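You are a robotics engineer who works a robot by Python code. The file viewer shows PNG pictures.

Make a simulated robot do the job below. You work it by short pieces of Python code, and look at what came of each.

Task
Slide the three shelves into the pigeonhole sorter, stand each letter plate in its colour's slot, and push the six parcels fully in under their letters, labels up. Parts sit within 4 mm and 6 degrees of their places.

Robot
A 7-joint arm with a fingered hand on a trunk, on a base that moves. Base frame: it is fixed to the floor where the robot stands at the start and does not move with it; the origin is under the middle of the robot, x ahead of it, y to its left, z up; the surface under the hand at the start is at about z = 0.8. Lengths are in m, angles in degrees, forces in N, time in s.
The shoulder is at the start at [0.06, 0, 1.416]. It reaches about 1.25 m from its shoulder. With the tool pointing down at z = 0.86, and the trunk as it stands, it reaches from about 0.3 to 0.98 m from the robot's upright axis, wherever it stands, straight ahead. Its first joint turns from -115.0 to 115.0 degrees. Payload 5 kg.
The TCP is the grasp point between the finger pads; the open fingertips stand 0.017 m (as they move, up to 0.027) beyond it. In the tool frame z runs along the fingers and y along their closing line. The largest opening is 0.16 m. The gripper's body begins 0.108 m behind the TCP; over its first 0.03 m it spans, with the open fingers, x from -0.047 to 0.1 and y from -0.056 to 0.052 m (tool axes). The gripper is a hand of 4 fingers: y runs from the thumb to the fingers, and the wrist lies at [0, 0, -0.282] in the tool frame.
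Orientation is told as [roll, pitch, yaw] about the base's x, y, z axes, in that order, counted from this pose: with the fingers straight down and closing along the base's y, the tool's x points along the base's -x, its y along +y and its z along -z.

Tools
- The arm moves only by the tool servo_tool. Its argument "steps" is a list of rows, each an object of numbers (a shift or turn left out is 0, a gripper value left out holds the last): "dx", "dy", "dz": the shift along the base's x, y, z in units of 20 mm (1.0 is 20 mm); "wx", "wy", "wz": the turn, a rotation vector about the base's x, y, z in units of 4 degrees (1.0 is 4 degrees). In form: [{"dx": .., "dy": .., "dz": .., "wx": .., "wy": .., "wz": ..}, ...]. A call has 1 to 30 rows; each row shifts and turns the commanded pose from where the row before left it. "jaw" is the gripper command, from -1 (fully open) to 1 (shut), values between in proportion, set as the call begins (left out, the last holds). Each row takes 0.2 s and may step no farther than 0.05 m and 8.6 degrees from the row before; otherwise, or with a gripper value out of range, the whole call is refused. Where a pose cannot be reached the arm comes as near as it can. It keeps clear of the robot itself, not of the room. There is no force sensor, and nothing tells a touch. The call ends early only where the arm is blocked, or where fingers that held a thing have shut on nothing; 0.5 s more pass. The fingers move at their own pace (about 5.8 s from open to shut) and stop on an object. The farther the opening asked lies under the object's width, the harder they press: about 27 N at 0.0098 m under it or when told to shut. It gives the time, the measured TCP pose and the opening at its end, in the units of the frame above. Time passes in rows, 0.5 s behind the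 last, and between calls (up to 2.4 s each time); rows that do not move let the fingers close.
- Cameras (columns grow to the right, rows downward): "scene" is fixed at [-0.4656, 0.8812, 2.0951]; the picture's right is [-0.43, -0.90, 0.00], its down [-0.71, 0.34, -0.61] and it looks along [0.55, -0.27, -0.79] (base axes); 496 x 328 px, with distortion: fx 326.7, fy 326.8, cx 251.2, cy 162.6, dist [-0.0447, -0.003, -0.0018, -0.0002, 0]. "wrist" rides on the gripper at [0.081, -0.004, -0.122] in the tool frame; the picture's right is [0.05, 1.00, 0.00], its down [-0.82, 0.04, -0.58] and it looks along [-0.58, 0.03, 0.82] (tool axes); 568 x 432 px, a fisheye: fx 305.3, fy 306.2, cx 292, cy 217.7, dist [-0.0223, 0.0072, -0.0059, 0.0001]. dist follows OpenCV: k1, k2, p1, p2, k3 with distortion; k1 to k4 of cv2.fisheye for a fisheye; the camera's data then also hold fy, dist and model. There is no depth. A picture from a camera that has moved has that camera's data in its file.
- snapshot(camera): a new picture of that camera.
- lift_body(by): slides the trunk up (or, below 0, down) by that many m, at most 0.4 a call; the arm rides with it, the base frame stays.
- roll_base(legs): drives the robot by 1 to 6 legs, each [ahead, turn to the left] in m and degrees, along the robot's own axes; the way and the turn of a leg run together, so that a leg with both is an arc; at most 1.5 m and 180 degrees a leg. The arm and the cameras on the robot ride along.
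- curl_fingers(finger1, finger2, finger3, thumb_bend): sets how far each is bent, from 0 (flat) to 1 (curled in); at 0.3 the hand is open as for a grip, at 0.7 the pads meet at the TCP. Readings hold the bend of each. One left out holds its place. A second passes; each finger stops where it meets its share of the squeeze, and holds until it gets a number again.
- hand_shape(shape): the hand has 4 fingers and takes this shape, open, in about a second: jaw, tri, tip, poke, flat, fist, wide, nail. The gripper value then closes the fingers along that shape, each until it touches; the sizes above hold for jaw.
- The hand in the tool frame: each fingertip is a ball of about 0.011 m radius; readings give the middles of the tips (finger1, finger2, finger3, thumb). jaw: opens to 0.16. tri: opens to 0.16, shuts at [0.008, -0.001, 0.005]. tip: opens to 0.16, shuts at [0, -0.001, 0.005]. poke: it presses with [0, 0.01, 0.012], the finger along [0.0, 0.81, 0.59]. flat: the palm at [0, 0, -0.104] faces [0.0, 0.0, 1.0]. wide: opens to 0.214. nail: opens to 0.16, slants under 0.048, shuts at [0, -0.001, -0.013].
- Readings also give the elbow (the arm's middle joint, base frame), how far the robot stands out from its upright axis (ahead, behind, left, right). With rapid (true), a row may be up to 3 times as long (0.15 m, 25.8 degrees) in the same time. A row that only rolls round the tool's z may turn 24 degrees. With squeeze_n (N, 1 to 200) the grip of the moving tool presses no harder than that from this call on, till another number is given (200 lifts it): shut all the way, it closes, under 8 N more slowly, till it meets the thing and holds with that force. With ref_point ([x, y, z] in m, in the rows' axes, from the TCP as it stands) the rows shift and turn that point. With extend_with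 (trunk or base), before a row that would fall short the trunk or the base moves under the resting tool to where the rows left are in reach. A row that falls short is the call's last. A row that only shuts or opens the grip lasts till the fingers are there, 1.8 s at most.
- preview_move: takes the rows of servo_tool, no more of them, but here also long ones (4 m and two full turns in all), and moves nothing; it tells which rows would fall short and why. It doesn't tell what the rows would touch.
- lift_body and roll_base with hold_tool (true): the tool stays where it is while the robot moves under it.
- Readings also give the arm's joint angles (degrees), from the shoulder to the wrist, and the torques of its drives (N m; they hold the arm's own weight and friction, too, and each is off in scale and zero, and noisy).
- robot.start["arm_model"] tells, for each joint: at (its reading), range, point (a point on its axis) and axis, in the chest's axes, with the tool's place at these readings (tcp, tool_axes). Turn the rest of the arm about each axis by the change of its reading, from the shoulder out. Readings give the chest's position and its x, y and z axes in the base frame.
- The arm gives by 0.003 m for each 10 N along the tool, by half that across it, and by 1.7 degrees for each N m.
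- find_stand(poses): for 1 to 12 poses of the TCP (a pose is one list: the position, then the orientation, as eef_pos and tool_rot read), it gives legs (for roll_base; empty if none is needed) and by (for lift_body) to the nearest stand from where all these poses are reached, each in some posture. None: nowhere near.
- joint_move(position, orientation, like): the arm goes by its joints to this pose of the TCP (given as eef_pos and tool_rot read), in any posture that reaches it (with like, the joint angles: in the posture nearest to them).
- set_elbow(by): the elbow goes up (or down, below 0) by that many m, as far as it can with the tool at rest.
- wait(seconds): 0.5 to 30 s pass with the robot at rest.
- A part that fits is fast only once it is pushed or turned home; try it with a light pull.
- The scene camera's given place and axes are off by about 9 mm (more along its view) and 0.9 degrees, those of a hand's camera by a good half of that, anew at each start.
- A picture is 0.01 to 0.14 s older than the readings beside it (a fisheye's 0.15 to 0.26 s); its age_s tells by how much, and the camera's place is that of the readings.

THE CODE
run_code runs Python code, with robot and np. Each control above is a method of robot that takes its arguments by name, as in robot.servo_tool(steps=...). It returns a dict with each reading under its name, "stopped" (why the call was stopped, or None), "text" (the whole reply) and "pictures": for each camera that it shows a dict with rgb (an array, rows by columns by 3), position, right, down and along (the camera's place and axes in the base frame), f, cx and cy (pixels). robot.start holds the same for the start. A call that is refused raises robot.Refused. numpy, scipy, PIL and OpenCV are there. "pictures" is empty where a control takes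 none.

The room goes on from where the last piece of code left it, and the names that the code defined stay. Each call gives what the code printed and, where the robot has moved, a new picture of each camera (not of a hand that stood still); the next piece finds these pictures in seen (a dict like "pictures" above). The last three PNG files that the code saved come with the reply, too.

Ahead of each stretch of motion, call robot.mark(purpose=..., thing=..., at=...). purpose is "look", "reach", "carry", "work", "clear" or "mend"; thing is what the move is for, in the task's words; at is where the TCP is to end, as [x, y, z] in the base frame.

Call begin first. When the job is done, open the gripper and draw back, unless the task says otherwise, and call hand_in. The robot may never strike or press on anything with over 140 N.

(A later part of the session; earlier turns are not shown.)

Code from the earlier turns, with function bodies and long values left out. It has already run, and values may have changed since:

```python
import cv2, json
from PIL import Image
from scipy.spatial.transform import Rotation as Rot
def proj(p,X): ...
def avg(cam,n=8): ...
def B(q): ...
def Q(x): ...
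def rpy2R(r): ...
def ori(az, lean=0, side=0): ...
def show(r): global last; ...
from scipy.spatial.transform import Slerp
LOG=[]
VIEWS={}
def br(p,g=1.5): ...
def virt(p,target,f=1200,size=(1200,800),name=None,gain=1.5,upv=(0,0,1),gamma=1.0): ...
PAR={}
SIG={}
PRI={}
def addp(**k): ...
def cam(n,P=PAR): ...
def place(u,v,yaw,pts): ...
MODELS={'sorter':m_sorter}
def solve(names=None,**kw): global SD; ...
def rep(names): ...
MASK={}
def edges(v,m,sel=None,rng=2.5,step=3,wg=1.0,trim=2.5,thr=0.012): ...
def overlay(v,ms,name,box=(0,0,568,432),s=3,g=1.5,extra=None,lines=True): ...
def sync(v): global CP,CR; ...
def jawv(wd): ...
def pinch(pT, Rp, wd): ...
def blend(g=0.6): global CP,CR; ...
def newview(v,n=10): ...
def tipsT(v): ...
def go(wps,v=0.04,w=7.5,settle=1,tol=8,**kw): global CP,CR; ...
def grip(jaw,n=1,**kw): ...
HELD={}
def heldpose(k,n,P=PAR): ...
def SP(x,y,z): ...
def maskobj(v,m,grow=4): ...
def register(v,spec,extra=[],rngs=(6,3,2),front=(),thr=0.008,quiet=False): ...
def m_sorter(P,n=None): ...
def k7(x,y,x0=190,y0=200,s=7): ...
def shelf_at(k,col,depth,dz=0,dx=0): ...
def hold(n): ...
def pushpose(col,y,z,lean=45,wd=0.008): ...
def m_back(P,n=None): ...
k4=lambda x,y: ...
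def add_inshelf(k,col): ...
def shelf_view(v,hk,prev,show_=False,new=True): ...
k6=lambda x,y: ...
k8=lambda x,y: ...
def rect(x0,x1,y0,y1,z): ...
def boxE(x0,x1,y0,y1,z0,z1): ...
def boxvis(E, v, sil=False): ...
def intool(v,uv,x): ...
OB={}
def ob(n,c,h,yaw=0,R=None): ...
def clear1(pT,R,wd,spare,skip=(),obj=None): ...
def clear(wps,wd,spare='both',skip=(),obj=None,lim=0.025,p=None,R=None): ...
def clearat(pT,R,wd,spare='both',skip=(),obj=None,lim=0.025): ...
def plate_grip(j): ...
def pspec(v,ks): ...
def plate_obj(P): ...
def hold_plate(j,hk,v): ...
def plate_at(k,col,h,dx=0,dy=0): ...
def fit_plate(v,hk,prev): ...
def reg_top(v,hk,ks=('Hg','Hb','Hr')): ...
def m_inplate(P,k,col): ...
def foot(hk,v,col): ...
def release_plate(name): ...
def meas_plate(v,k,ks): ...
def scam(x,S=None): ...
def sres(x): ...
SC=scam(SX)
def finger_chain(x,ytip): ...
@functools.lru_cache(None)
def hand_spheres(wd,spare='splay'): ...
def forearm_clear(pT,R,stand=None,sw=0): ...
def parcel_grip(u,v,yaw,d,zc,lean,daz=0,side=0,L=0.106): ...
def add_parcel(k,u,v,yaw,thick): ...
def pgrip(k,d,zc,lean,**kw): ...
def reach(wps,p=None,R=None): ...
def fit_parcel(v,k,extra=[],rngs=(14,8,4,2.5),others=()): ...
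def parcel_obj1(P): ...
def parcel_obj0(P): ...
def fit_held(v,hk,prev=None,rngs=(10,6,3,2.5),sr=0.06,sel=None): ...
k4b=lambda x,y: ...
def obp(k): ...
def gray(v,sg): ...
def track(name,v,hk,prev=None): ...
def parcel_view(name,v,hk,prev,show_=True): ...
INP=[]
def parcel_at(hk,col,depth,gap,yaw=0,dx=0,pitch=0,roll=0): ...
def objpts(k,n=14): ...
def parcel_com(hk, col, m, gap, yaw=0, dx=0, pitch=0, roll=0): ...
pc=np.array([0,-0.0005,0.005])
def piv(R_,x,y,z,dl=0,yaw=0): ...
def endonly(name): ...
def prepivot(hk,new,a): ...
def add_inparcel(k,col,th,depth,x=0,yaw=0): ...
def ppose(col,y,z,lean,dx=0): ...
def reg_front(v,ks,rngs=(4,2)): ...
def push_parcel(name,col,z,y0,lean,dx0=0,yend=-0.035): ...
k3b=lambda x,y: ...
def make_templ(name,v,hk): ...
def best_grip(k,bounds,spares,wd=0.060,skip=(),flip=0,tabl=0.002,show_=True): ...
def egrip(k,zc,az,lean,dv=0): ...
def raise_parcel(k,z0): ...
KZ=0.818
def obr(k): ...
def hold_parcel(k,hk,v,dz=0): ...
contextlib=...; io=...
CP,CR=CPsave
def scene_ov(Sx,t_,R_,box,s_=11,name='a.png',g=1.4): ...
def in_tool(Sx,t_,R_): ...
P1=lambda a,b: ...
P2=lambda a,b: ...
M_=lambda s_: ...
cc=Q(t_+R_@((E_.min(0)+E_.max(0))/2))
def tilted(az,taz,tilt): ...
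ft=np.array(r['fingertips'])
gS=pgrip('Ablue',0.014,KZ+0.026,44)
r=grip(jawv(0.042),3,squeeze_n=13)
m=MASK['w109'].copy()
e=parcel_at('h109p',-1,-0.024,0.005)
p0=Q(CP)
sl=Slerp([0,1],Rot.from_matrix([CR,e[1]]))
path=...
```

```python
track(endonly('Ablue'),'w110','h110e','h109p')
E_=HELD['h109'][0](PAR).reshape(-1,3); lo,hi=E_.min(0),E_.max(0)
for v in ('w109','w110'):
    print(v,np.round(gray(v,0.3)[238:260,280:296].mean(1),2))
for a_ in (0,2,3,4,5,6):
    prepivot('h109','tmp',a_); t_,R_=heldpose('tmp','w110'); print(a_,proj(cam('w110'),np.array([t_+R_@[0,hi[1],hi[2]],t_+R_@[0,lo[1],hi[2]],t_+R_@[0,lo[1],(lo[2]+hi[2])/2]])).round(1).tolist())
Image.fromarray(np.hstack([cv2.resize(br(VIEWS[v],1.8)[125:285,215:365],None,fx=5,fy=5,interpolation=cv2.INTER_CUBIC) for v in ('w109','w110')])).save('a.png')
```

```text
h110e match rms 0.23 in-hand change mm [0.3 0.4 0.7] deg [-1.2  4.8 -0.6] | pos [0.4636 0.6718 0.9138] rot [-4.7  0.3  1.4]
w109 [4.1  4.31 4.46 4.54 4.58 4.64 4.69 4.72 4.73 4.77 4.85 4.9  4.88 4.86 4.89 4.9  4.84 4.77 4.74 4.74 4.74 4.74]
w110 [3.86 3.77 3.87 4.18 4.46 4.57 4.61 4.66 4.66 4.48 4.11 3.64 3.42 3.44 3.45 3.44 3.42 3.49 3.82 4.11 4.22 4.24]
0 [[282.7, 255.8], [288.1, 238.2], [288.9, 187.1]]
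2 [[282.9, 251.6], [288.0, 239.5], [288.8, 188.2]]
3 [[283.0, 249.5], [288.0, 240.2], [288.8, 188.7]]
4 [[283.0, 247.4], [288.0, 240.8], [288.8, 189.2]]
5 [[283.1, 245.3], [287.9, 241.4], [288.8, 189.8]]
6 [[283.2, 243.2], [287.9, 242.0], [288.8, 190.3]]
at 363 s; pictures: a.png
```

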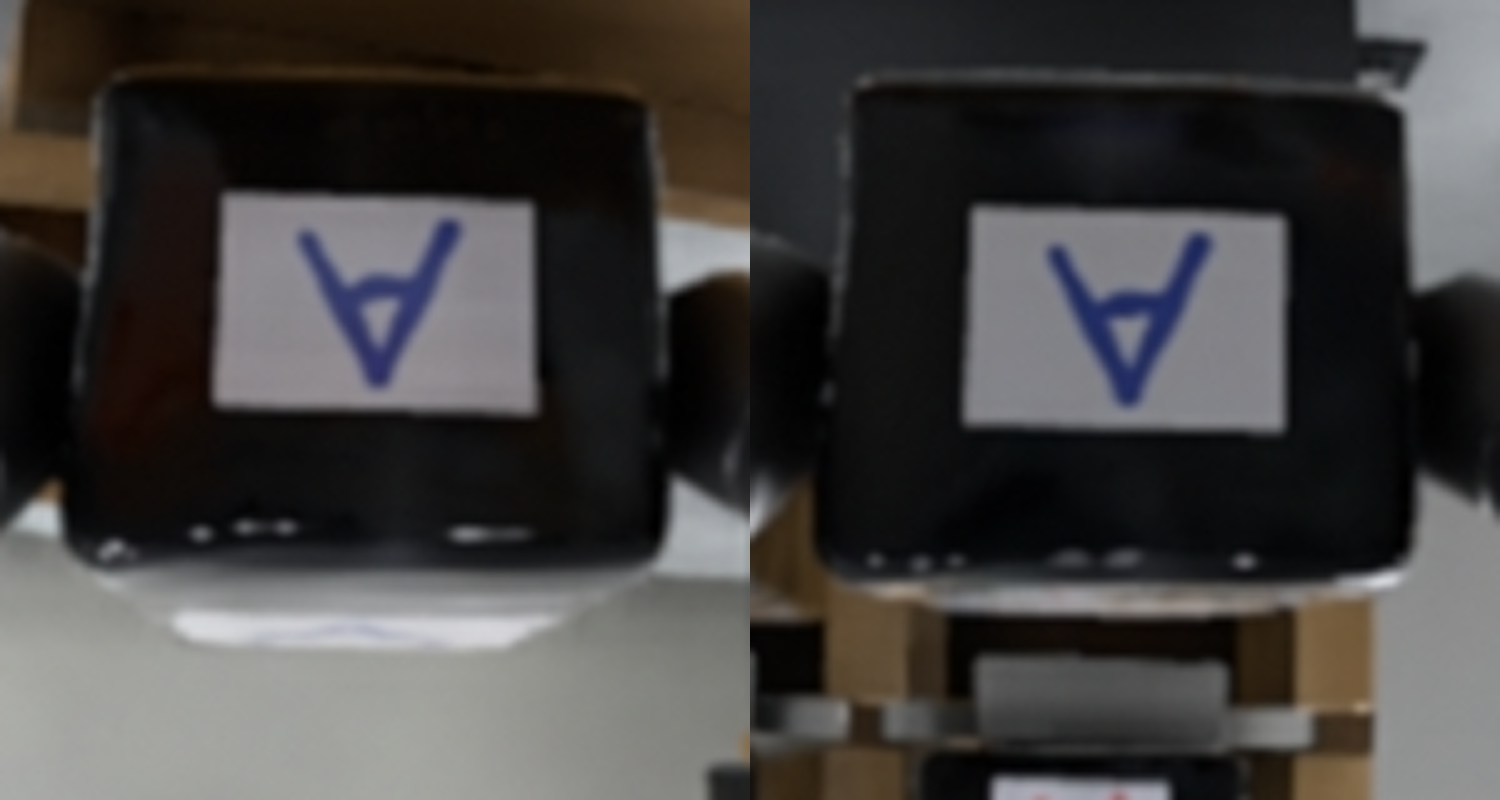

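```python
prepivot('h109','h110',4.7); sync('w110')
CELL={'C1':(1,1),'B1':(0,1),'C0':(1,0),'B0':(0,0),'A0':(-1,0),'A1':(-1,1)}
def add_label(k):
    col,th=CELL[k]; zc=0.902 if th else 0.9618
    addp(**{k+'lx':(0,0.006),k+'ly':(-0.029,0.006),k+'lz':(zc,0.004),k+'lw':(0.0137,0.001),k+'lh':(0.0095,0.001)})
    def mod(P,n):
        x0=col*P['pit']+P[k+'lx']; y_=P[k+'ly']; z_=P[k+'lz']; a,b=P[k+'lw'],P[k+'lh']
        q_=[(x0-a,y_,z_-b),(x0+a,y_,z_-b),(x0+a,y_,z_+b),(x0-a,y_,z_+b)]
        return place(P['su'],P['sv'],P['sy'],[[q_[i],q_[(i+1)%4]] for i in range(4)])
    MODELS[k+'l']=mod
def fit_label(k,vs,rngs=(7,4,2)):
    with contextlib.redirect_stdout(io.StringIO()) as so:
        for rg in rngs:
            for v in vs: edges(v,k+'l',rng=rg,thr=0.04,trim=3)
            solve([k+'l'+c_2 for c_2 in 'xyzwh'],pts=False,ekeys=[(v,k+'l') for v in vs],bkeys=[])
    print(k,so.getvalue().splitlines()[-1],end=' '); rep([k+'l'+c_2 for c_2 in 'xyzwh'])
for k in CELL: add_label(k)
fit_label('B1',['w91','w92','w94','w99','w100','w101']); fit_label('C1',['w91','w92','w99','w100','w101','w110'])
fit_label('C0',['w99','w100','w101']); fit_label('B0',['w110']); fit_label('A0',['w110'])
overlay('w101',['B1l','C1l','C0l','sorter'],'a.png',(20,60,380,290),3,g=2)
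overlay('w92',['B1l','C1l','B1'],'b.png',(100,60,380,200),4,g=2)
```

```text
B1 rms 0.183 226 B1lx 0.0030(0.1); B1ly -0.0273(0.2); B1lz 0.9028(0.1); B1lw 0.0132(0.1); B1lh 0.0094(0.1)
C1 rms 0.173 164 C1lx 0.0032(0.3); C1ly -0.0269(0.4); C1lz 0.9025(0.3); C1lw 0.0132(0.1); C1lh 0.0094(0.1)
C0 rms 0.135 71 C0lx 0.0021(1.2); C0ly -0.0270(1.3); C0lz 0.9615(0.4); C0lw 0.0132(0.2); C0lh 0.0093(0.1)
B0 rms 0.125 22 B0lx 0.0008(1.7); B0ly -0.0281(5.3); B0lz 0.9613(0.6); B0lw 0.0134(0.4); B0lh 0.0093(0.3)
A0 rms 0.239 34 A0lx 0.0035(0.2); A0ly -0.0280(5.5); A0lz 0.9614(0.6); A0lw 0.0134(0.4); A0lh 0.0093(0.3)
at 363 s; pictures: a.png, b.png
```

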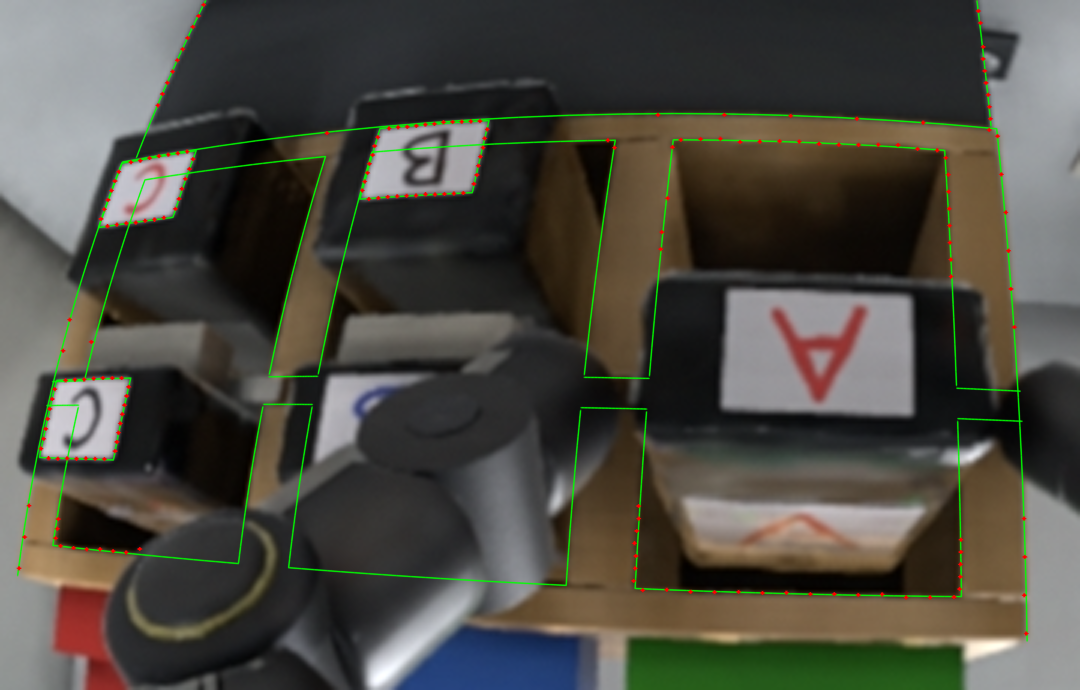

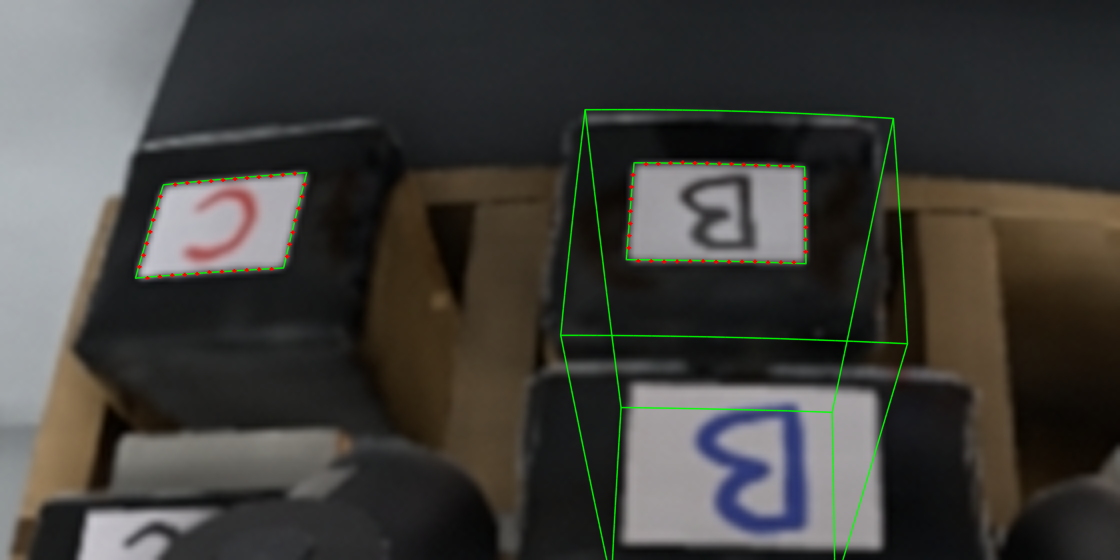

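```python
OB['B1'][0][0]+=0.003
path=[(*parcel_at('h110',-1,-0.017,0.005,dx=-0.0005),0.008),(*parcel_at('h110',-1,0.012,0.005,dx=-0.0005),0.008),(*parcel_at('h110',-1,0.044,0.003,dx=-0.0005),0.009),(*parcel_at('h110',-1,0.059,0.001,dx=-0.0005),0.005)]
clear(path,0.05,'hold',obj=objpts('h110')); reach(path)
robot.mark(purpose='work',thing='thick parcel A',at=B(path[-1][0]).tolist())
go(path,settle=3,tol=6)
newview('w111'); m=MASK['w111'].copy(); MASK['w111']=m|maskobj('w111','h110',4); reg_front('w111',INP,(5,3,2)); MASK['w111']=m; sync('w111')
t_,R_=heldpose('h110','w111'); print('nose bottom',Q(t_+R_@[0,hi[1],lo[2]])-SP(0,0,0),'rear bottom',Q(t_+R_@[0,lo[1],lo[2]])-SP(0,0,0)); print(tipsT('w111')-SP(0,0,0))
overlay('w111',['h110','sorter'],'a.png',(100,80,568,340),3,g=2)
for cp_,cr_,r_ in LOG:
    if 0.052<r_['grip_width']<0.068: print(r_['grip_width'],r_['bend'],r_['fingertips'][1][1],r_['fingertips'][3][1],end=' | ')
```

```text
clear: floor 1(obj@1.0), tab-1 6(obj@0.19), board 6(f3@1.0), wall0 7(obj@1.0), wall1 8(obj@0.31), plinth 9(obj@1.0), B1 9(thumb@1.0), shelves 13(obj@0.31), A0 19(obj@0.12), B0 24(thumb@1.0)
reach 0.491..0.552 forearm {}
t 366.5 stop None tcpT [0.4601 0.7446 0.9091] rot [1.7, -48.3, 64.2] w 0.0496 q [-45.7, 76.9, -30.3, 120.4, -11.9, -63.7, -53.0]
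   err mm [-1.   0.3  0.8] deg [-0.02 -0.05  0.13] tq [-1.73, -43.12, -7.3, 1.22, 0.93, -1.82, 0.31]
rms 0.785 138
rms 0.637 140
rms 0.553 139
tool [0.4602 0.7445 0.9095] vs cmd [-0.9  0.2  1.2] [-0.04 -0.11  0.05] vs read [0.4 0.4 0.4]
nose bottom [-0.0813  0.0591  0.8821] rear bottom [-0.0812 -0.0473  0.8821]
[[-0.1768 -0.056   0.8862]
 [-0.1162 -0.0328  0.906 ]
 [-0.1761 -0.0154  0.93  ]
 [-0.0452 -0.0331  0.9062]]
0.0647 [0.02, 0.54, 0.02, 0.54] 0.0423 -0.0451 | 0.0661 [0.24, 0.54, 0.24, 0.53] 0.044 -0.0453 | 0.0661 [0.24, 0.54, 0.24, 0.53] 0.044 -0.0453 | 0.0661 [0.24, 0.54, 0.24, 0.53] 0.044 -0.0453 | 0.0661 [0.24, 0.54, 0.24, 0.53] 0.043 -0.0453 | 0.0662 [0.27, 0.54, 0.24, 0.53] 0.0433 -0.047 | 0.0666 [0.27, 0.54, 0.24, 0.53] 0.0433 -0.047 | 0.0666 [0.27, 0.54, 0.24, 0.53] 0.0433 -0.047 | 0.0638 [0.01, 0.54, 0.02, 0.54] 0.0424 -0.045 | 0.0629 [0.01, 0.54, 0.02, 0.54] 0.0419 -0.0445 | 0.0629 [0.01, 0.54, 0.02, 0.54] 0.0419 -0.0445 | 0.0647 [0.02, 0.54, 0.03, 0.54] 0.0425 -0.0445 | 0.0639 [0.01, 0.54, 0.01, 0.54] 0.0412 -0.0448 | 0.064 [0.01, 0.54, 0.01, 0.54] 0.0412 -0.0448 | 0.064 [0.01, 0.54, 0.01, 0.54] 0.0412 -0.0448 | 0.0581 [0.01, 0.56, 0.02, 0.55] 0.0391 -0.0416 | 0.0576 [0.01, 0.55, 0.02, 0.56] 0.0405 -0.0414 | 0.0615 [0.01, 0.55, 0.02, 0.55] 0.0407 -0.0429 | 0.0609 [0.03, 0.55, 0.02, 0.55] 0.0415 -0.0431 | 0.0609 [0.03, 0.55, 0.02, 0.55] 0.0415 -0.0431 | 0.0599 [0.03, 0.55, 0.01, 0.55] 0.0398 -0.0428 | 0.0649 [0.02, 0.54, 0.01, 0.54] 0.0416 -0.0455 | 0.0649 [0.02, 0.54, 0.01, 0.54] 0.0416 -0.0455 | 0.0608 [0.04, 0.55, 0.02, 0.55] 0.0406 -0.0441 | 0.0647 [0.01, 0.54, 0.04, 0.54] 0.0431 -0.045 | 0.0647 [0.01, 0.54, 0.04, 0.54] 0.0431 -0.045 |
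at 367 s; pictures: scene, wrist, a.png
```

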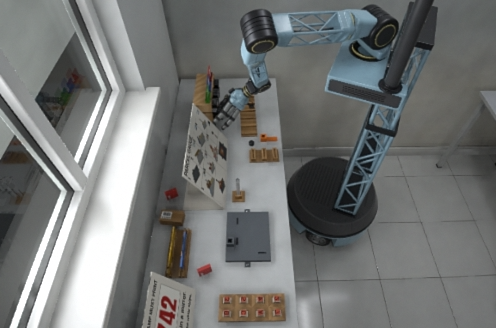

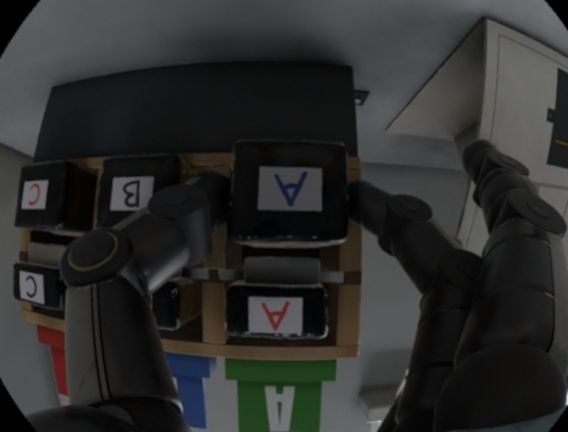

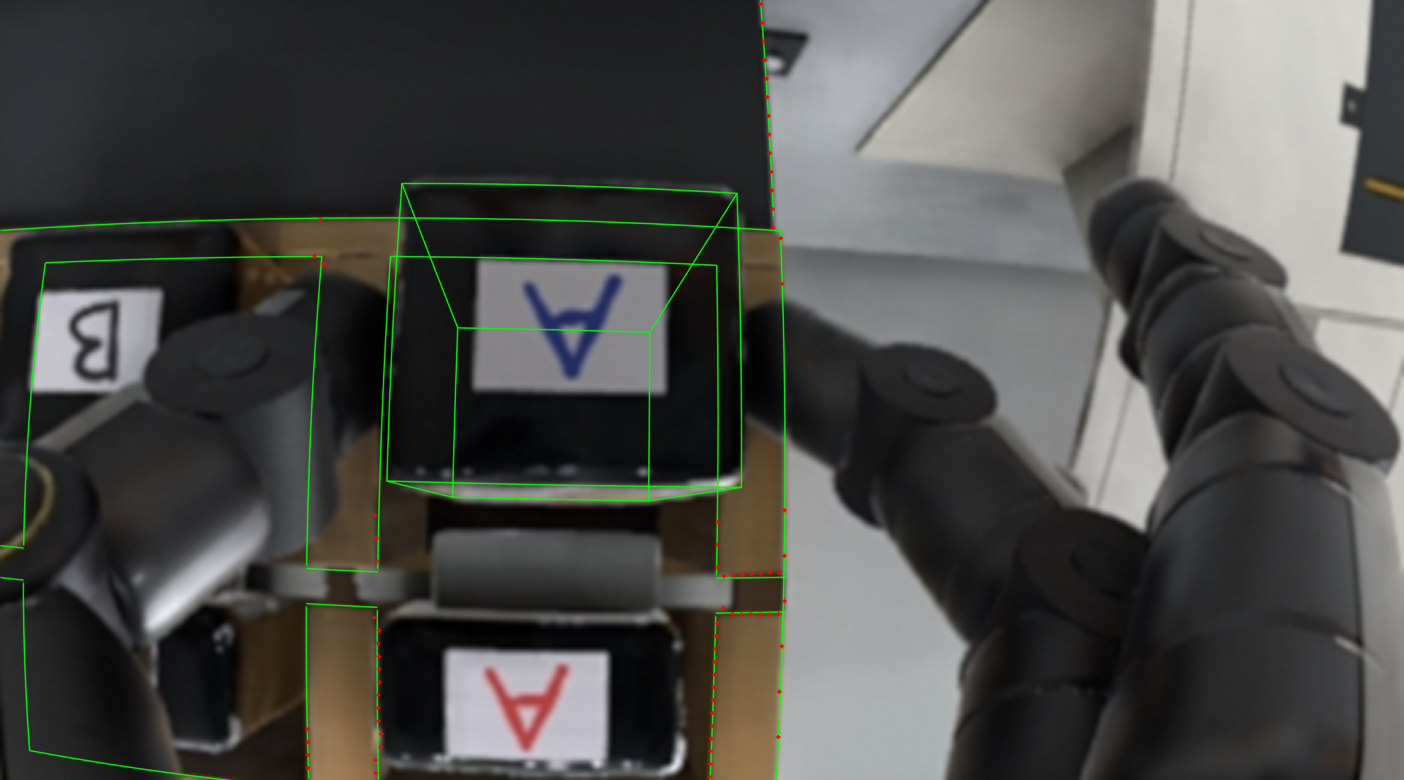

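```python
robot.mark(purpose='clear',thing='thick parcel A',at=B(Q(CP)+[0,-0.032,0]).tolist())
r=robot.curl_fingers(finger2=0.55,thumb_bend=0.55); show(r); print(r['fingertips'],r['bend'])
ft=np.array(r['fingertips']); assert ft[1,1]-ft[3,1]>0.079, ft
go([(Q(CP)+[0,-0.032,0],None)],v=0.011,settle=0)
def ppose2(col,y,z,lean,dx=0,yaw=0): return pinch(SP(col*PAR['pit']+dx,y,z),ori(90+np.degrees(PAR['sy'])+yaw,lean),1e3)
e=ppose2(-1,-0.071,0.903,44,-0.001,1.2)
robot.mark(purpose='reach',thing="thick parcel A's end",at=B(e[0]).tolist())
r=go([e],v=0.002,w=3,settle=5,jaw=jawv(0.014)); print(r['fingertips'])
newview('w112',24); add_inparcel('A1',-1,1,0.059,-0.0014); reg_front('w112',INP+['A1']); sync('w112')
PAR['A1ly']=PRI['A1ly']=-0.049
for k in CELL: SIG[k+'lw']=SIG[k+'lh']=0.00005; PRI[k+'lw']=PAR[k+'lw']=0.0132; PRI[k+'lh']=PAR[k+'lh']=0.00935
fit_label('A1',['w112']); fit_label('A0',['w110','w111','w112'])
overlay('w112',['A1','sorter'],'a.png',(130,80,450,340),3,g=2.5)
```

```text
t 367.4 stop None tcpT [0.46   0.7447 0.9093] rot [1.7, -48.4, 64.2] w 0.1247 q [-45.7, 76.9, -30.3, 120.4, -11.8, -63.8, -53.1]
[[0.0298, 0.0938, 0.0048], [-0.0001, 0.0423, 0.0066], [-0.0296, 0.0945, 0.005], [-0.0003, -0.0422, 0.0041]] [0.27, 0.55, 0.27, 0.55]
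t 368.4 stop None tcpT [0.4595 0.7113 0.9086] rot [1.7, -48.4, 64.2] w 0.1247 q [-46.1, 77.4, -29.7, 124.0, -10.5, -67.6, -54.2]
   err mm [-0.8 -1.2 -0.9] deg [0.13 0.07 0.08] tq [-2.41, -41.71, -8.24, 0.7, 0.63, -1.64, 0.34]
t 370.7 stop None tcpT [0.4596 0.7083 0.9064] rot [0.7, -44.2, 65.1] w 0.0136 q [-46.3, 75.8, -30.3, 124.0, -14.1, -62.4, -53.1]
   err mm [-1.1  1.2 -0.2] deg [0.19 0.51 0.01] tq [-2.27, -40.63, -7.23, 1.3, 0.63, -1.54, 0.73]
[[0.0298, 0.1236, -0.0134], [-0.0004, 0.0165, 0.0056], [-0.0306, 0.1218, -0.0122], [0.0, -0.019, 0.0036]]
rms 0.72 134
rms 0.529 130
tool [0.4597 0.7076 0.9066] vs cmd [-1.   0.5 -0. ] [ 0.14  0.42 -0.03] vs read [ 0.3 -0.3 -0. ]
A1 rms 0.154 16 A1lx 0.0000(6.0); A1ly -0.0509(2.5); A1lz 0.9021(0.5); A1lw 0.0132(0.0); A1lh 0.0094(0.0)
A0 rms 0.353 124 A0lx 0.0036(0.1); A0ly -0.0288(0.8); A0lz 0.9614(0.1); A0lw 0.0132(0.0); A0lh 0.0093(0.0)
at 371 s; pictures: scene, wrist, a.png
```

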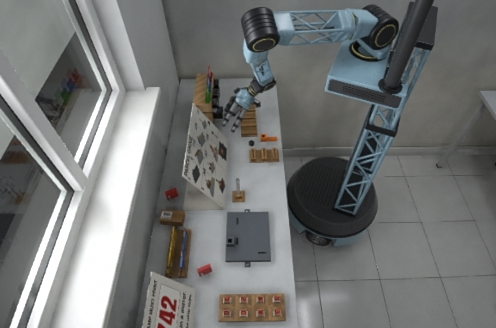

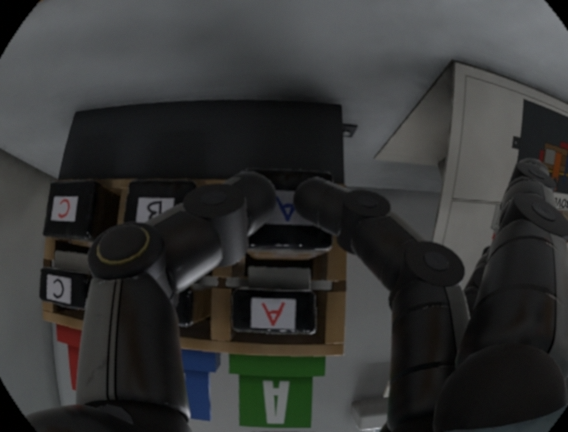

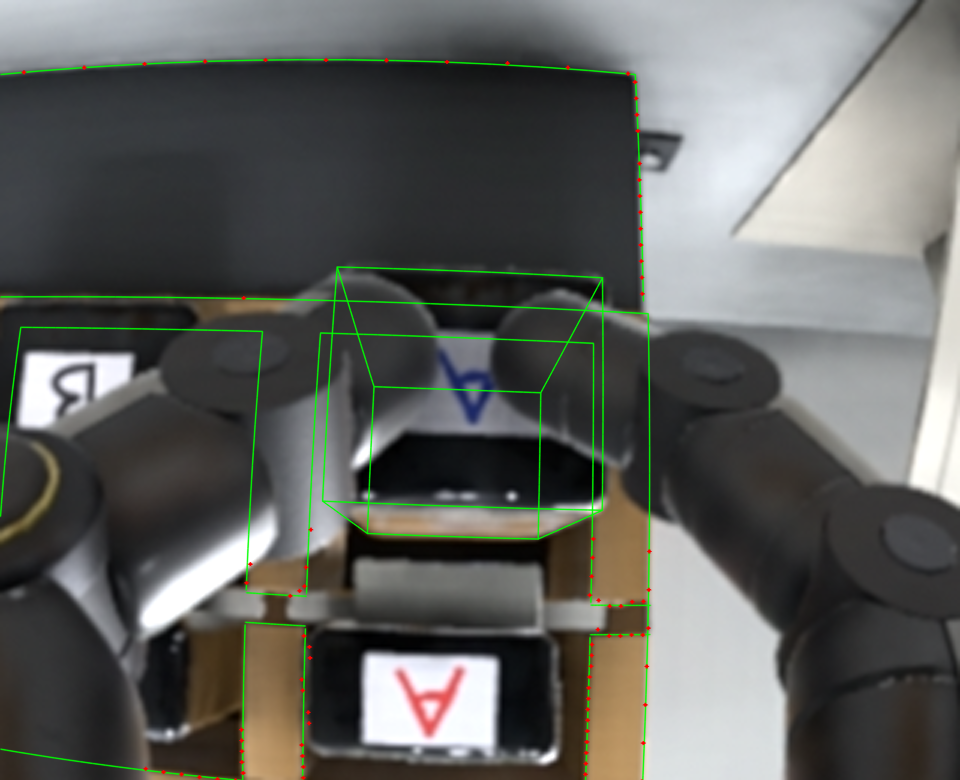

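```python
path=[(*ppose2(-1,-0.062,0.903,45,-0.0018,0.9),0.007),(*ppose2(-1,-0.043,0.903,47,-0.001,0.8),0.0065),(*ppose2(-1,-0.0355,0.903,47,-0.001,0.8),0.004)]
clear(path,0.014,'splay')
robot.mark(purpose='work',thing='thick parcel A',at=B(path[-1][0]).tolist())
r=go(path,settle=3,tol=14); print(r['fingertips'])
print('pinch at',Q(np.array(r['eef_pos'])+rpy2R(r['tool_rot'])@pc)-SP(-PAR['pit'],0,0))
PAR['A1d']=0.0815; INP.append('A1'); ob('A1',(PAR['su']-PAR['pit'],PAR['sv']+0.029,0.902),(0.025,0.0555,0.022))
newview('w113',24); reg_front('w113',INP)
overlay('w113',['A1','sorter'],'a.png',(130,80,450,360),3,g=2.5)
```

```text
clear: board 18(f3@1.0), tab-1 23(thumb@1.0), B1 25(thumb@1.0)
t 373.2 stop None tcpT [0.4612 0.7361 0.9066] rot [0.0, -46.5, 64.8] w 0.0146 q [-46.3, 76.4, -30.2, 120.9, -11.8, -61.3, -53.3]
   err mm [ 0.5 -6.4  0.2] deg [-0.5  -0.01 -0.38] tq [-3.59, -50.22, -10.59, -8.96, 2.19, -4.14, 0.36]
[[0.0296, 0.1251, -0.0152], [0.0001, 0.0184, 0.0063], [-0.0298, 0.1249, -0.015], [0.0001, -0.018, 0.003]]
pinch at [-0.0003 -0.0419  0.9032]
rms 0.736 134
rms 0.458 132
tool [0.4614 0.7357 0.906 ] vs cmd [ 0.7 -6.8 -0.4] [-0.57 -0.04 -0.43] vs read [ 0.2 -0.2 -1.1]
at 373 s; pictures: scene, wrist, a.png
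```

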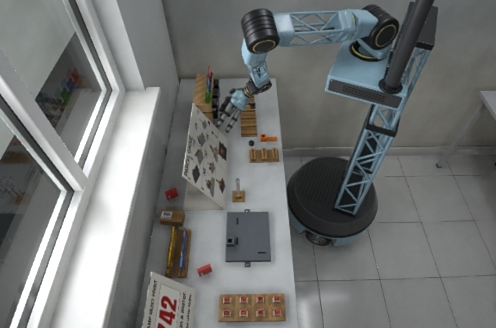

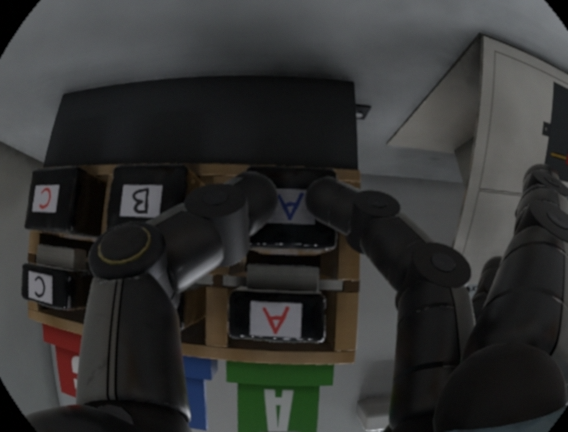

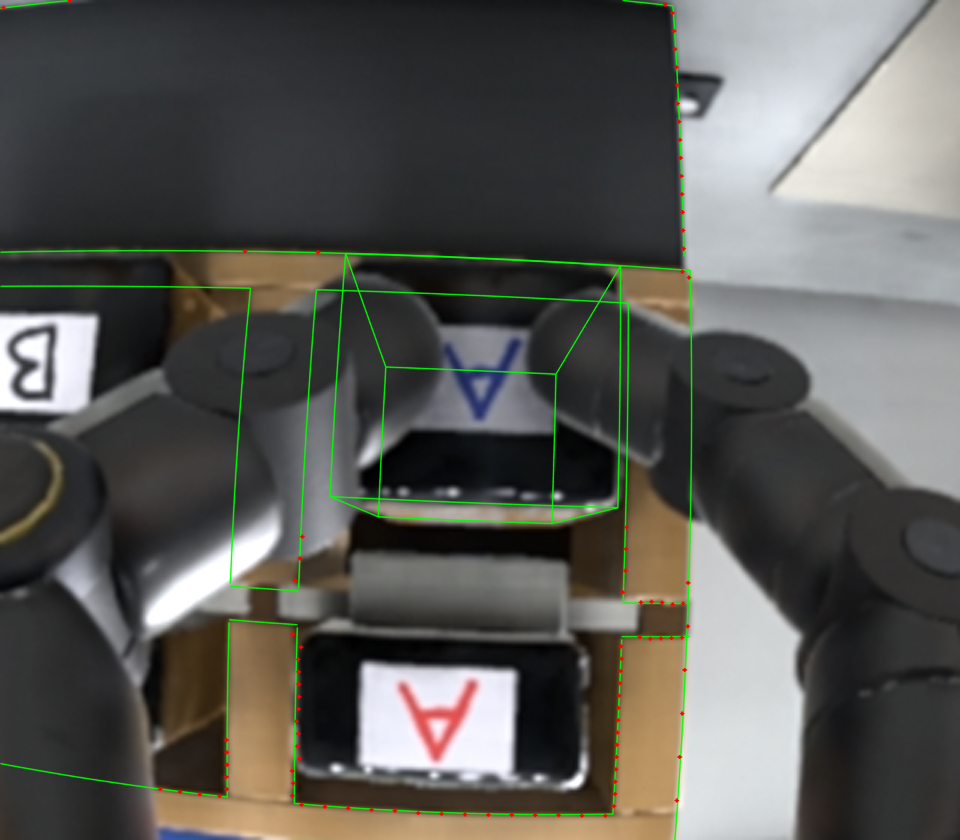

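```python
addp(Lw=(0.0132,0.001),Lh=(0.00935,0.001),Lb=(0.0,0.3))
def add_label2(k):
    col,th=CELL[k]; addp(**{k+'la':(0,0.1)})
    def mod(P,n):
        c0=np.array([col*P['pit']+P[k+'lx'],P[k+'ly'],P[k+'lz']]); cs=Q(cam(n)['position'])-SP(0,0,0)-c0; D=np.linalg.norm(cs)
        a=P['Lw']+P['Lb']*D/305/(abs(cs[1])/np.hypot(cs[0],cs[1])); b=P['Lh']+P['Lb']*D/305/(abs(cs[1])/np.hypot(cs[2],cs[1]))
        ex=np.array([np.cos(P[k+'la']),np.sin(P[k+'la']),0]); ez=np.array([0,0,1.])
        q_=[c0-a*ex-b*ez,c0+a*ex-b*ez,c0+a*ex+b*ez,c0-a*ex+b*ez]
        return place(P['su'],P['sv'],P['sy'],[[q_[i],q_[(i+1)%4]] for i in range(4)])
    MODELS[k+'l']=mod
for k in CELL: add_label2(k)
LV={'B1':['w82','w83','w84','w85','w91','w92','w93','w94','w99','w100','w101','w102','w113'],'C1':['w71','w72','w73','w83','w84','w85','w90','w91','w92','w93','w99','w100','w101','w102','w110','w111','w112','w113'],'C0':['w93','w100','w101','w102','w111','w113']}
def fit_labels(LV,rngs=(3,1.5)):
    ek=[]
    for rg in rngs:
        ek=[]
        for k,vs in LV.items():
            for v in vs:
                try:
                    if edges(v,k+'l',rng=rg,thr=0.04,trim=3,step=2)>8: ek.append((v,k+'l'))
                except Exception: pass
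        solve([k+'l'+c_2 for k in LV for c_2 in 'xyza']+['Lw','Lh','Lb'],pts=False,ekeys=ek,bkeys=[])
    rep(['Lw','Lh','Lb'])
    for k in LV: print(k,'end x %.1f y %.1f z %.4f yaw %.1f (sd %.1f) -> centre x %.1f'%(PAR[k+'lx']*1e3,PAR[k+'ly']*1e3,PAR[k+'lz'],np.degrees(PAR[k+'la']),np.degrees(SD[k+'la']),1e3*(PAR[k+'lx']-0.055*np.sin(PAR[k+'la']))),[v for v,m_ in ek if m_==k+'l'])
fit_labels(LV)
```

```text
rms 0.385 1537
rms 0.368 1533
Lw 0.0130(0.1); Lh 0.0090(0.1); Lb 0.4019(140.0)
B1 end x 3.0 y -27.3 z 0.9028 yaw 0.6 (sd 0.4) -> centre x 2.4 ['w82', 'w83', 'w84', 'w85', 'w91', 'w92', 'w93', 'w94', 'w99', 'w100', 'w101', 'w102', 'w113']
C1 end x 3.0 y -27.2 z 0.9027 yaw 1.0 (sd 0.4) -> centre x 2.0 ['w72', 'w73', 'w83', 'w84', 'w85', 'w90', 'w91', 'w92', 'w93', 'w99', 'w100', 'w101', 'w102', 'w110', 'w111', 'w112', 'w113']
C0 end x 2.8 y -26.5 z 0.9614 yaw 0.9 (sd 0.5) -> centre x 1.9 ['w93', 'w100', 'w101', 'w102', 'w111', 'w113']
at 373 s; pictures: none, as the robot has not moved
```

```python
blend(0.2); p0=Q(CP)
path=[(p0+[0,-0.035,0.002],None,0.012),((0.575,0.655,0.975),ori(90,40),0.0068)]
clear(path[1:],0.16,'splay',lim=0.05,p=B(path[0][0]),R=CR); reach(path)
robot.mark(purpose='clear',thing='pigeonhole sorter',at=B(path[-1][0]).tolist())
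go(path[:1],settle=0,tol=12)
r=go(path[1:],settle=2,jaw=-1,tol=12)
newview('w114',32); reg_front('w114',INP,(5,3,2))
PAR['A1ly']=PRI['A1ly']=-0.0273; PAR['A1lx']=-0.0014; PAR['B0ly']=-0.0273; PAR['A0ly']=-0.0275
for k in LV: LV[k].append('w114')
LV.update(B0=['w102','w108','w110','w114'],A0=['w110','w111','w112','w113','w114'],A1=['w113','w114'])
fit_labels(LV,(4,2.5,1.5))
overlay('w114',[k+'l' for k in CELL]+['sorter','Ig','Ib','Ir'],'a.png',(130,80,520,360),3,g=2)
```

```text
clear: B1 34(thumb@0.04), board 45(f2@0.04), C1 46(thumb@0.17), B0 49(thumb@0.08)
reach 0.481..0.536 forearm {}
t 374.3 stop None tcpT [0.4611 0.7097 0.9079] rot [-0.1, -46.9, 65.3] w 0.0153 q [-47.0, 77.3, -30.4, 124.2, -10.8, -65.6, -53.9]
   err mm [ 0.3  3.6 -0.5] deg [ 0.   -0.07  0.12] tq [-3.98, -41.02, -6.4, 0.82, 0.54, -1.45, 0.6]
t 379.0 stop None tcpT [0.5725 0.6572 0.9749] rot [-0.3, -39.9, 64.6] w 0.16 q [-38.7, 70.0, -40.0, 130.6, -31.2, -65.3, -50.7]
   err mm [-2.5  2.2 -0.1] deg [-0.1  -0.23  0.05] tq [-2.16, -38.28, -8.5, 0.16, 0.72, -1.28, 0.57]
rms 0.813 123
rms 0.422 124
rms 0.342 126
tool [0.5725 0.6573 0.9754] vs cmd [-2.5  2.3  0.4] [-0.1  -0.22  0.07] vs read [-0.3  0.1 -0.1]
rms 0.414 2105
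rms 0.389 2103
rms 0.358 2095
Lw 0.0130(0.1); Lh 0.0090(0.1); Lb 0.4453(112.3)
B1 end x 3.0 y -27.3 z 0.9028 yaw 0.7 (sd 0.4) -> centre x 2.3 ['w82', 'w83', 'w84', 'w85', 'w91', 'w92', 'w93', 'w94', 'w99', 'w100', 'w101', 'w102', 'w113', 'w114']
C1 end x 3.0 y -27.2 z 0.9027 yaw 1.2 (sd 0.3) -> centre x 1.9 ['w72', 'w73', 'w83', 'w84', 'w85', 'w90', 'w91', 'w92', 'w93', 'w99', 'w100', 'w101', 'w102', 'w110', 'w111', 'w112', 'w113', 'w114']
C0 end x 2.2 y -27.0 z 0.9615 yaw 1.2 (sd 0.4) -> centre x 1.1 ['w93', 'w100', 'w101', 'w102', 'w111', 'w113', 'w114']
B0 end x 0.5 y -27.8 z 0.9614 yaw 2.5 (sd 1.0) -> centre x -1.8 ['w102', 'w108', 'w110', 'w114']
A0 end x 3.6 y -27.9 z 0.9615 yaw 1.2 (sd 1.6) -> centre x 2.4 ['w110', 'w111', 'w112', 'w113', 'w114']
A1 end x 1.7 y -28.0 z 0.9027 yaw 2.7 (sd 2.0) -> centre x -0.9 ['w113', 'w114']
at 379 s; pictures: scene, wrist, a.png
```

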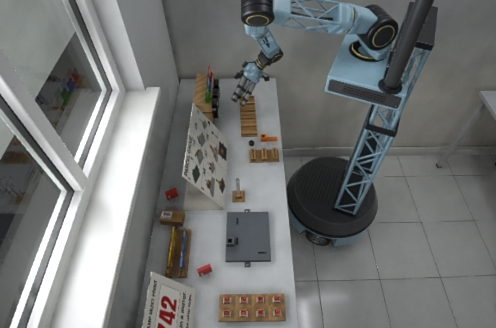

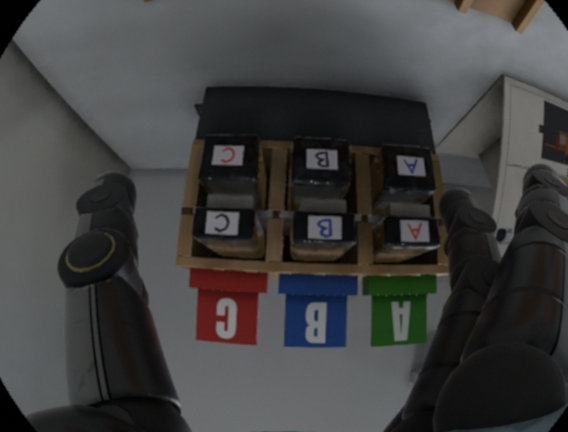

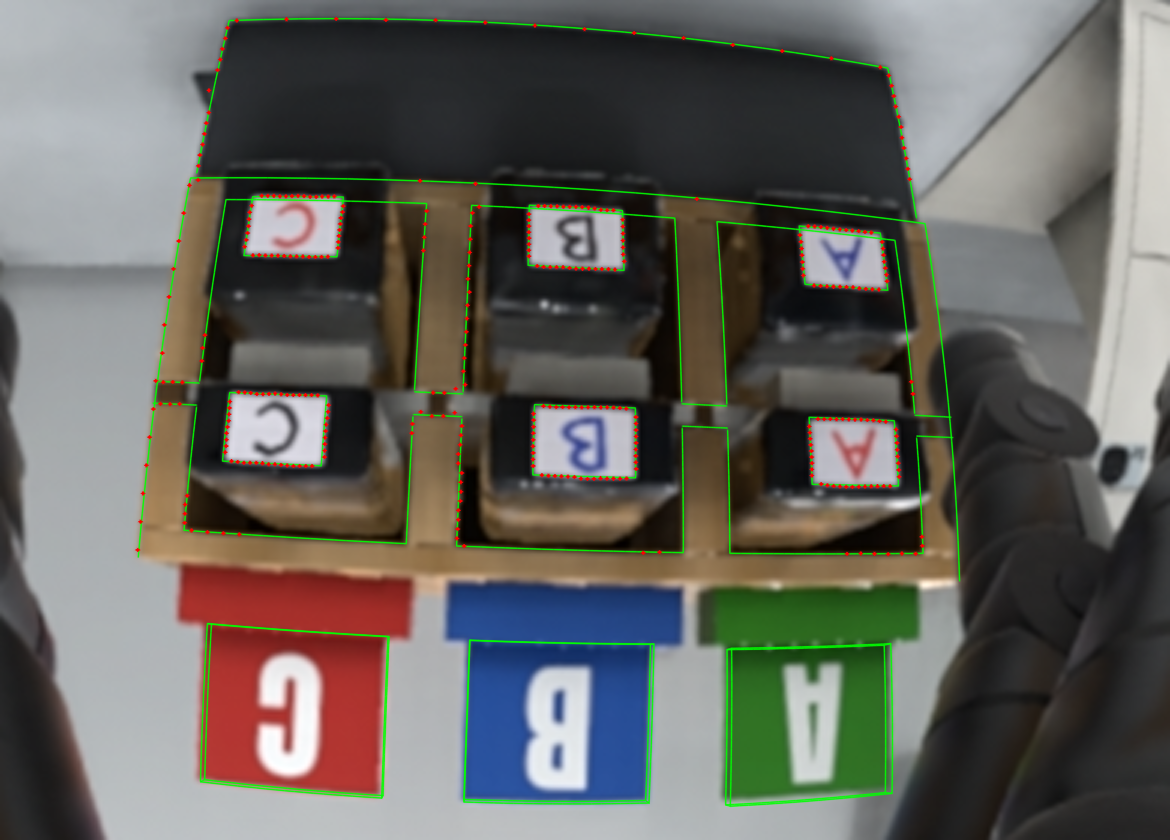

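```python
def topmod(k,yawdeg):
    col,th=CELL[k]; zt=(0.924 if th else 0.9748)-0.0005; a_=np.radians(yawdeg); ex=np.array([np.cos(a_),np.sin(a_),0]); ey=np.array([-np.sin(a_),np.cos(a_),0]); c0=np.array([col*PAR['pit']+PAR[k+'lx'],PAR[k+'ly'],zt])
    q_=[c0-0.0245*ex+0.003*ey,c0+0.0245*ex+0.003*ey,c0+0.0245*ex+0.108*ey,c0-0.0245*ex+0.108*ey]
    return lambda P,n: place(P['su'],P['sv'],P['sy'],[[q_[i],q_[(i+1)%4]] for i in range(4)])
for k in CELL: MODELS[k+'t']=topmod(k,0)
overlay('w102',['A0t'],'a.png',(235,205,345,280),10,g=3)
overlay('w114',['A0t','B0t','C0t'],'b.png',(180,195,455,280),5,g=3)
_=virt(cam('w114'),(0.5418,0.78,0.965),f=1100,size=(1300,1000),name='c.png',gain=2.0)
```

```text
at 379 s; pictures: a.png, b.png, c.png
```

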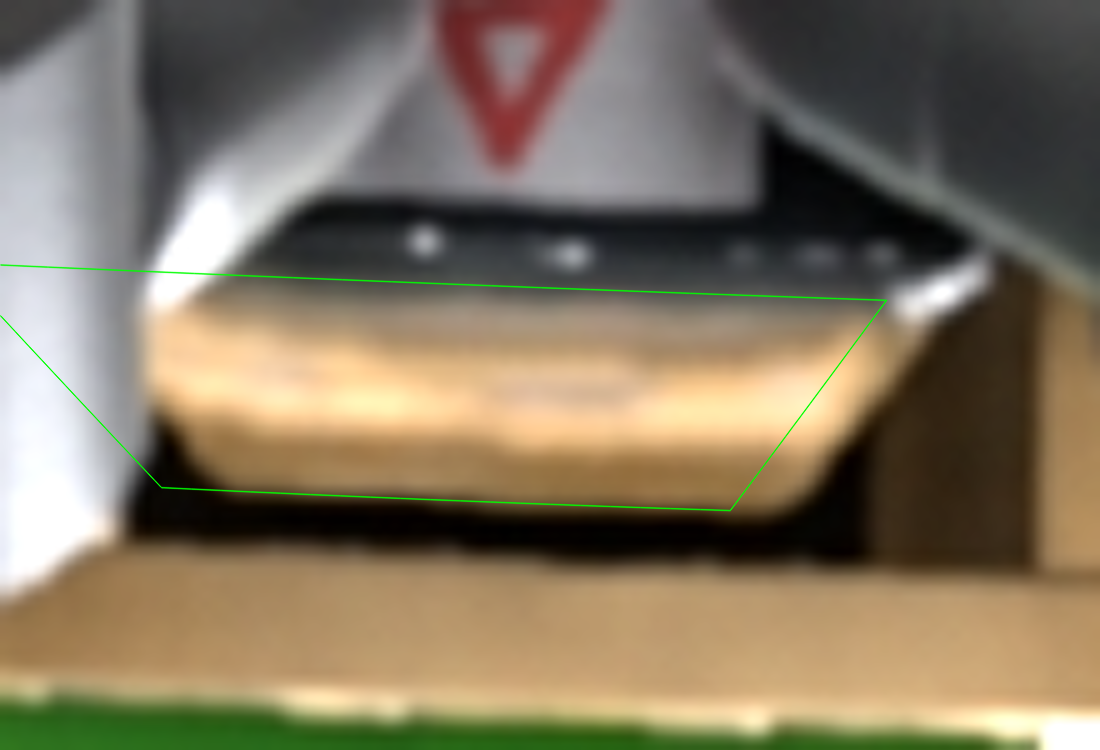

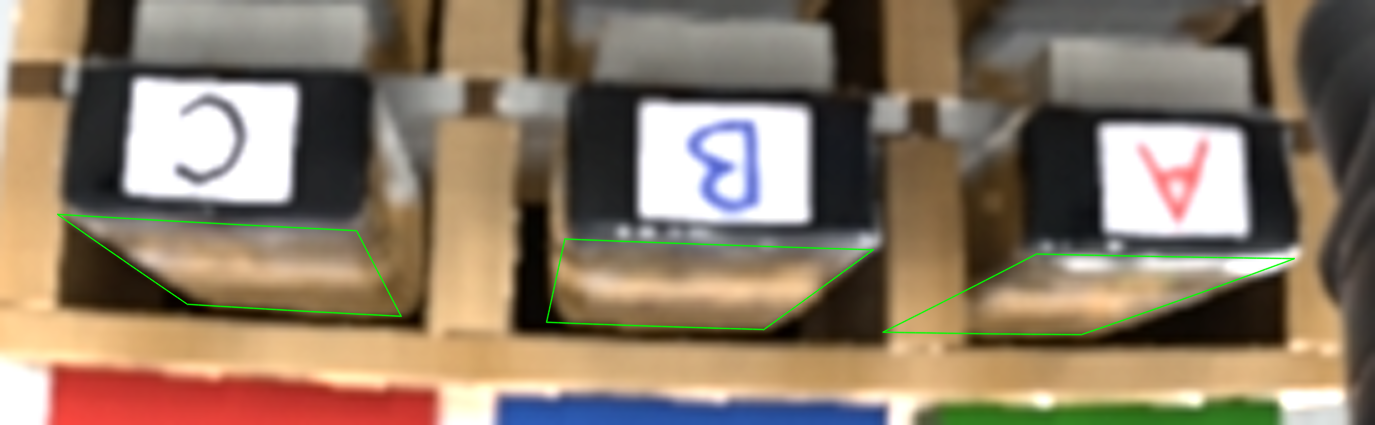

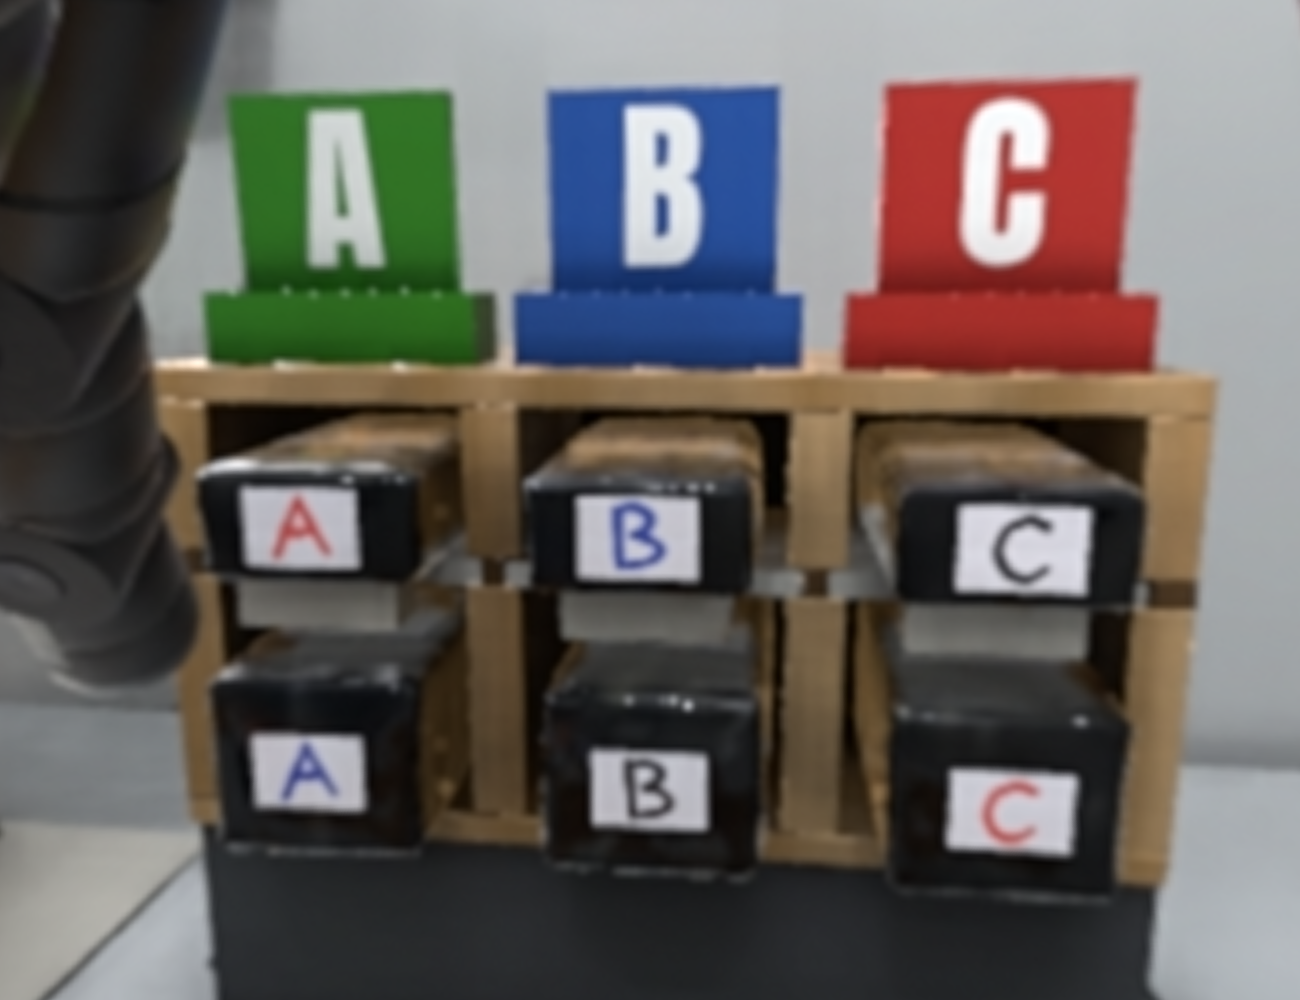

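```python
vs=['w114','w103','w99','w100','w101','w110','w91','w90']
for k in ('Ig','Ib','Ir'):
    before=[round(PAR[k+c_2],4) for c_2 in 'xyza']
    with contextlib.redirect_stdout(io.StringIO()) as so:
        for rg in (3,2):
            ek=[]
            for v in vs:
                try:
                    if edges(v,k,sel=[i for i in boxvis(MODELS[k](PAR,v),v,True) if i<8],rng=rg,thr=0.02)>5: ek.append((v,k))
                except Exception: pass
            solve([k+c_2 for c_2 in 'xyza'],pts=False,ekeys=ek,bkeys=[])
    print(k,so.getvalue().splitlines()[-1],before,'-> mm',[round(PAR[k+c_2]*1e3,1) for c_2 in 'xyz'],'lean %.1f +- %.1f'%(np.degrees(PAR[k+'a']),np.degrees(SD[k+'a'])))
for col in (-1,0,1):
    k='tb%d'%col; addp(**{k+'x':(0,0.003),k+'y':(-0.015,0.004),k+'z':(0.9345,0.001),k+'w':(0.02,0.001)})
    MODELS[k]=(lambda k,col: lambda P,n: place(P['su'],P['sv'],P['sy'],np.array([[(-0.017,0,0),(0.017,0,0)]])+[col*P['pit'],P[k+'y'],P[k+'z']]))(k,col)
    ek=[]
    with contextlib.redirect_stdout(io.StringIO()) as so:
        for v in ['w114','w113','w112','w111','w110','w102','w101','w100','w94','w92','w91']:
            if v=='w102' or (col==-1 and v in('w100','w101')) or (col==0 and v in('w91','w92')): continue
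            try:
                if edges(v,k,rng=3,thr=0.03)>3: ek.append((v,k))
            except Exception: pass
        solve([k+'y',k+'z'],pts=False,ekeys=ek,bkeys=[])
    print(k,so.getvalue().splitlines()[-1],end=' '); rep([k+'y',k+'z'])
Sn=avg('scene',12)
Image.fromarray(np.hstack([cv2.resize(br(p_,1.3)[55:328,130:310],None,fx=4,fy=4,interpolation=cv2.INTER_CUBIC) for p_ in (SC,Sn)])).save('a.png')
clearat(Q(CP),CR,0.16,'splay',lim=0.11)
```

```text
Ig rms 0.34 303 [np.float64(-0.0002), np.float64(-0.0005), np.float64(0.0016), np.float64(0.0705)] -> mm [np.float64(0.6), np.float64(-0.4), np.float64(-0.3)] lean 3.3 +- 0.8
Ib rms 0.429 232 [0, 0, 0, 0] -> mm [np.float64(0.9), np.float64(-0.3), np.float64(-1.0)] lean 1.9 +- 1.0
Ir rms 0.291 113 [0, 0, 0, 0] -> mm [np.float64(1.3), np.float64(0.6), np.float64(-0.6)] lean -0.4 +- 0.8
tb-1 rms 0.407 96 tb-1y -0.0138(0.3); tb-1z 0.9333(0.1)
tb0 rms 0.286 46 tb0y -0.0155(0.5); tb0z 0.9343(0.2)
tb1 rms 0.229 74 tb1y -0.0129(0.4); tb1z 0.9331(0.2)
clear: A0 81(f3@1.0), C0 87(thumb@1.0), B0 91(f2@1.0), A1 96(f2@1.0), C1 98(thumb@1.0), tab-1 98(f2@1.0), tab1 101(thumb@1.0), B1 102(f2@1.0), roofb 102(f3@1.0), wall0 104(f3@1.0), tab0 105(f2@1.0), holders 109(f3@1.0)
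at 379 s; pictures: a.png
```

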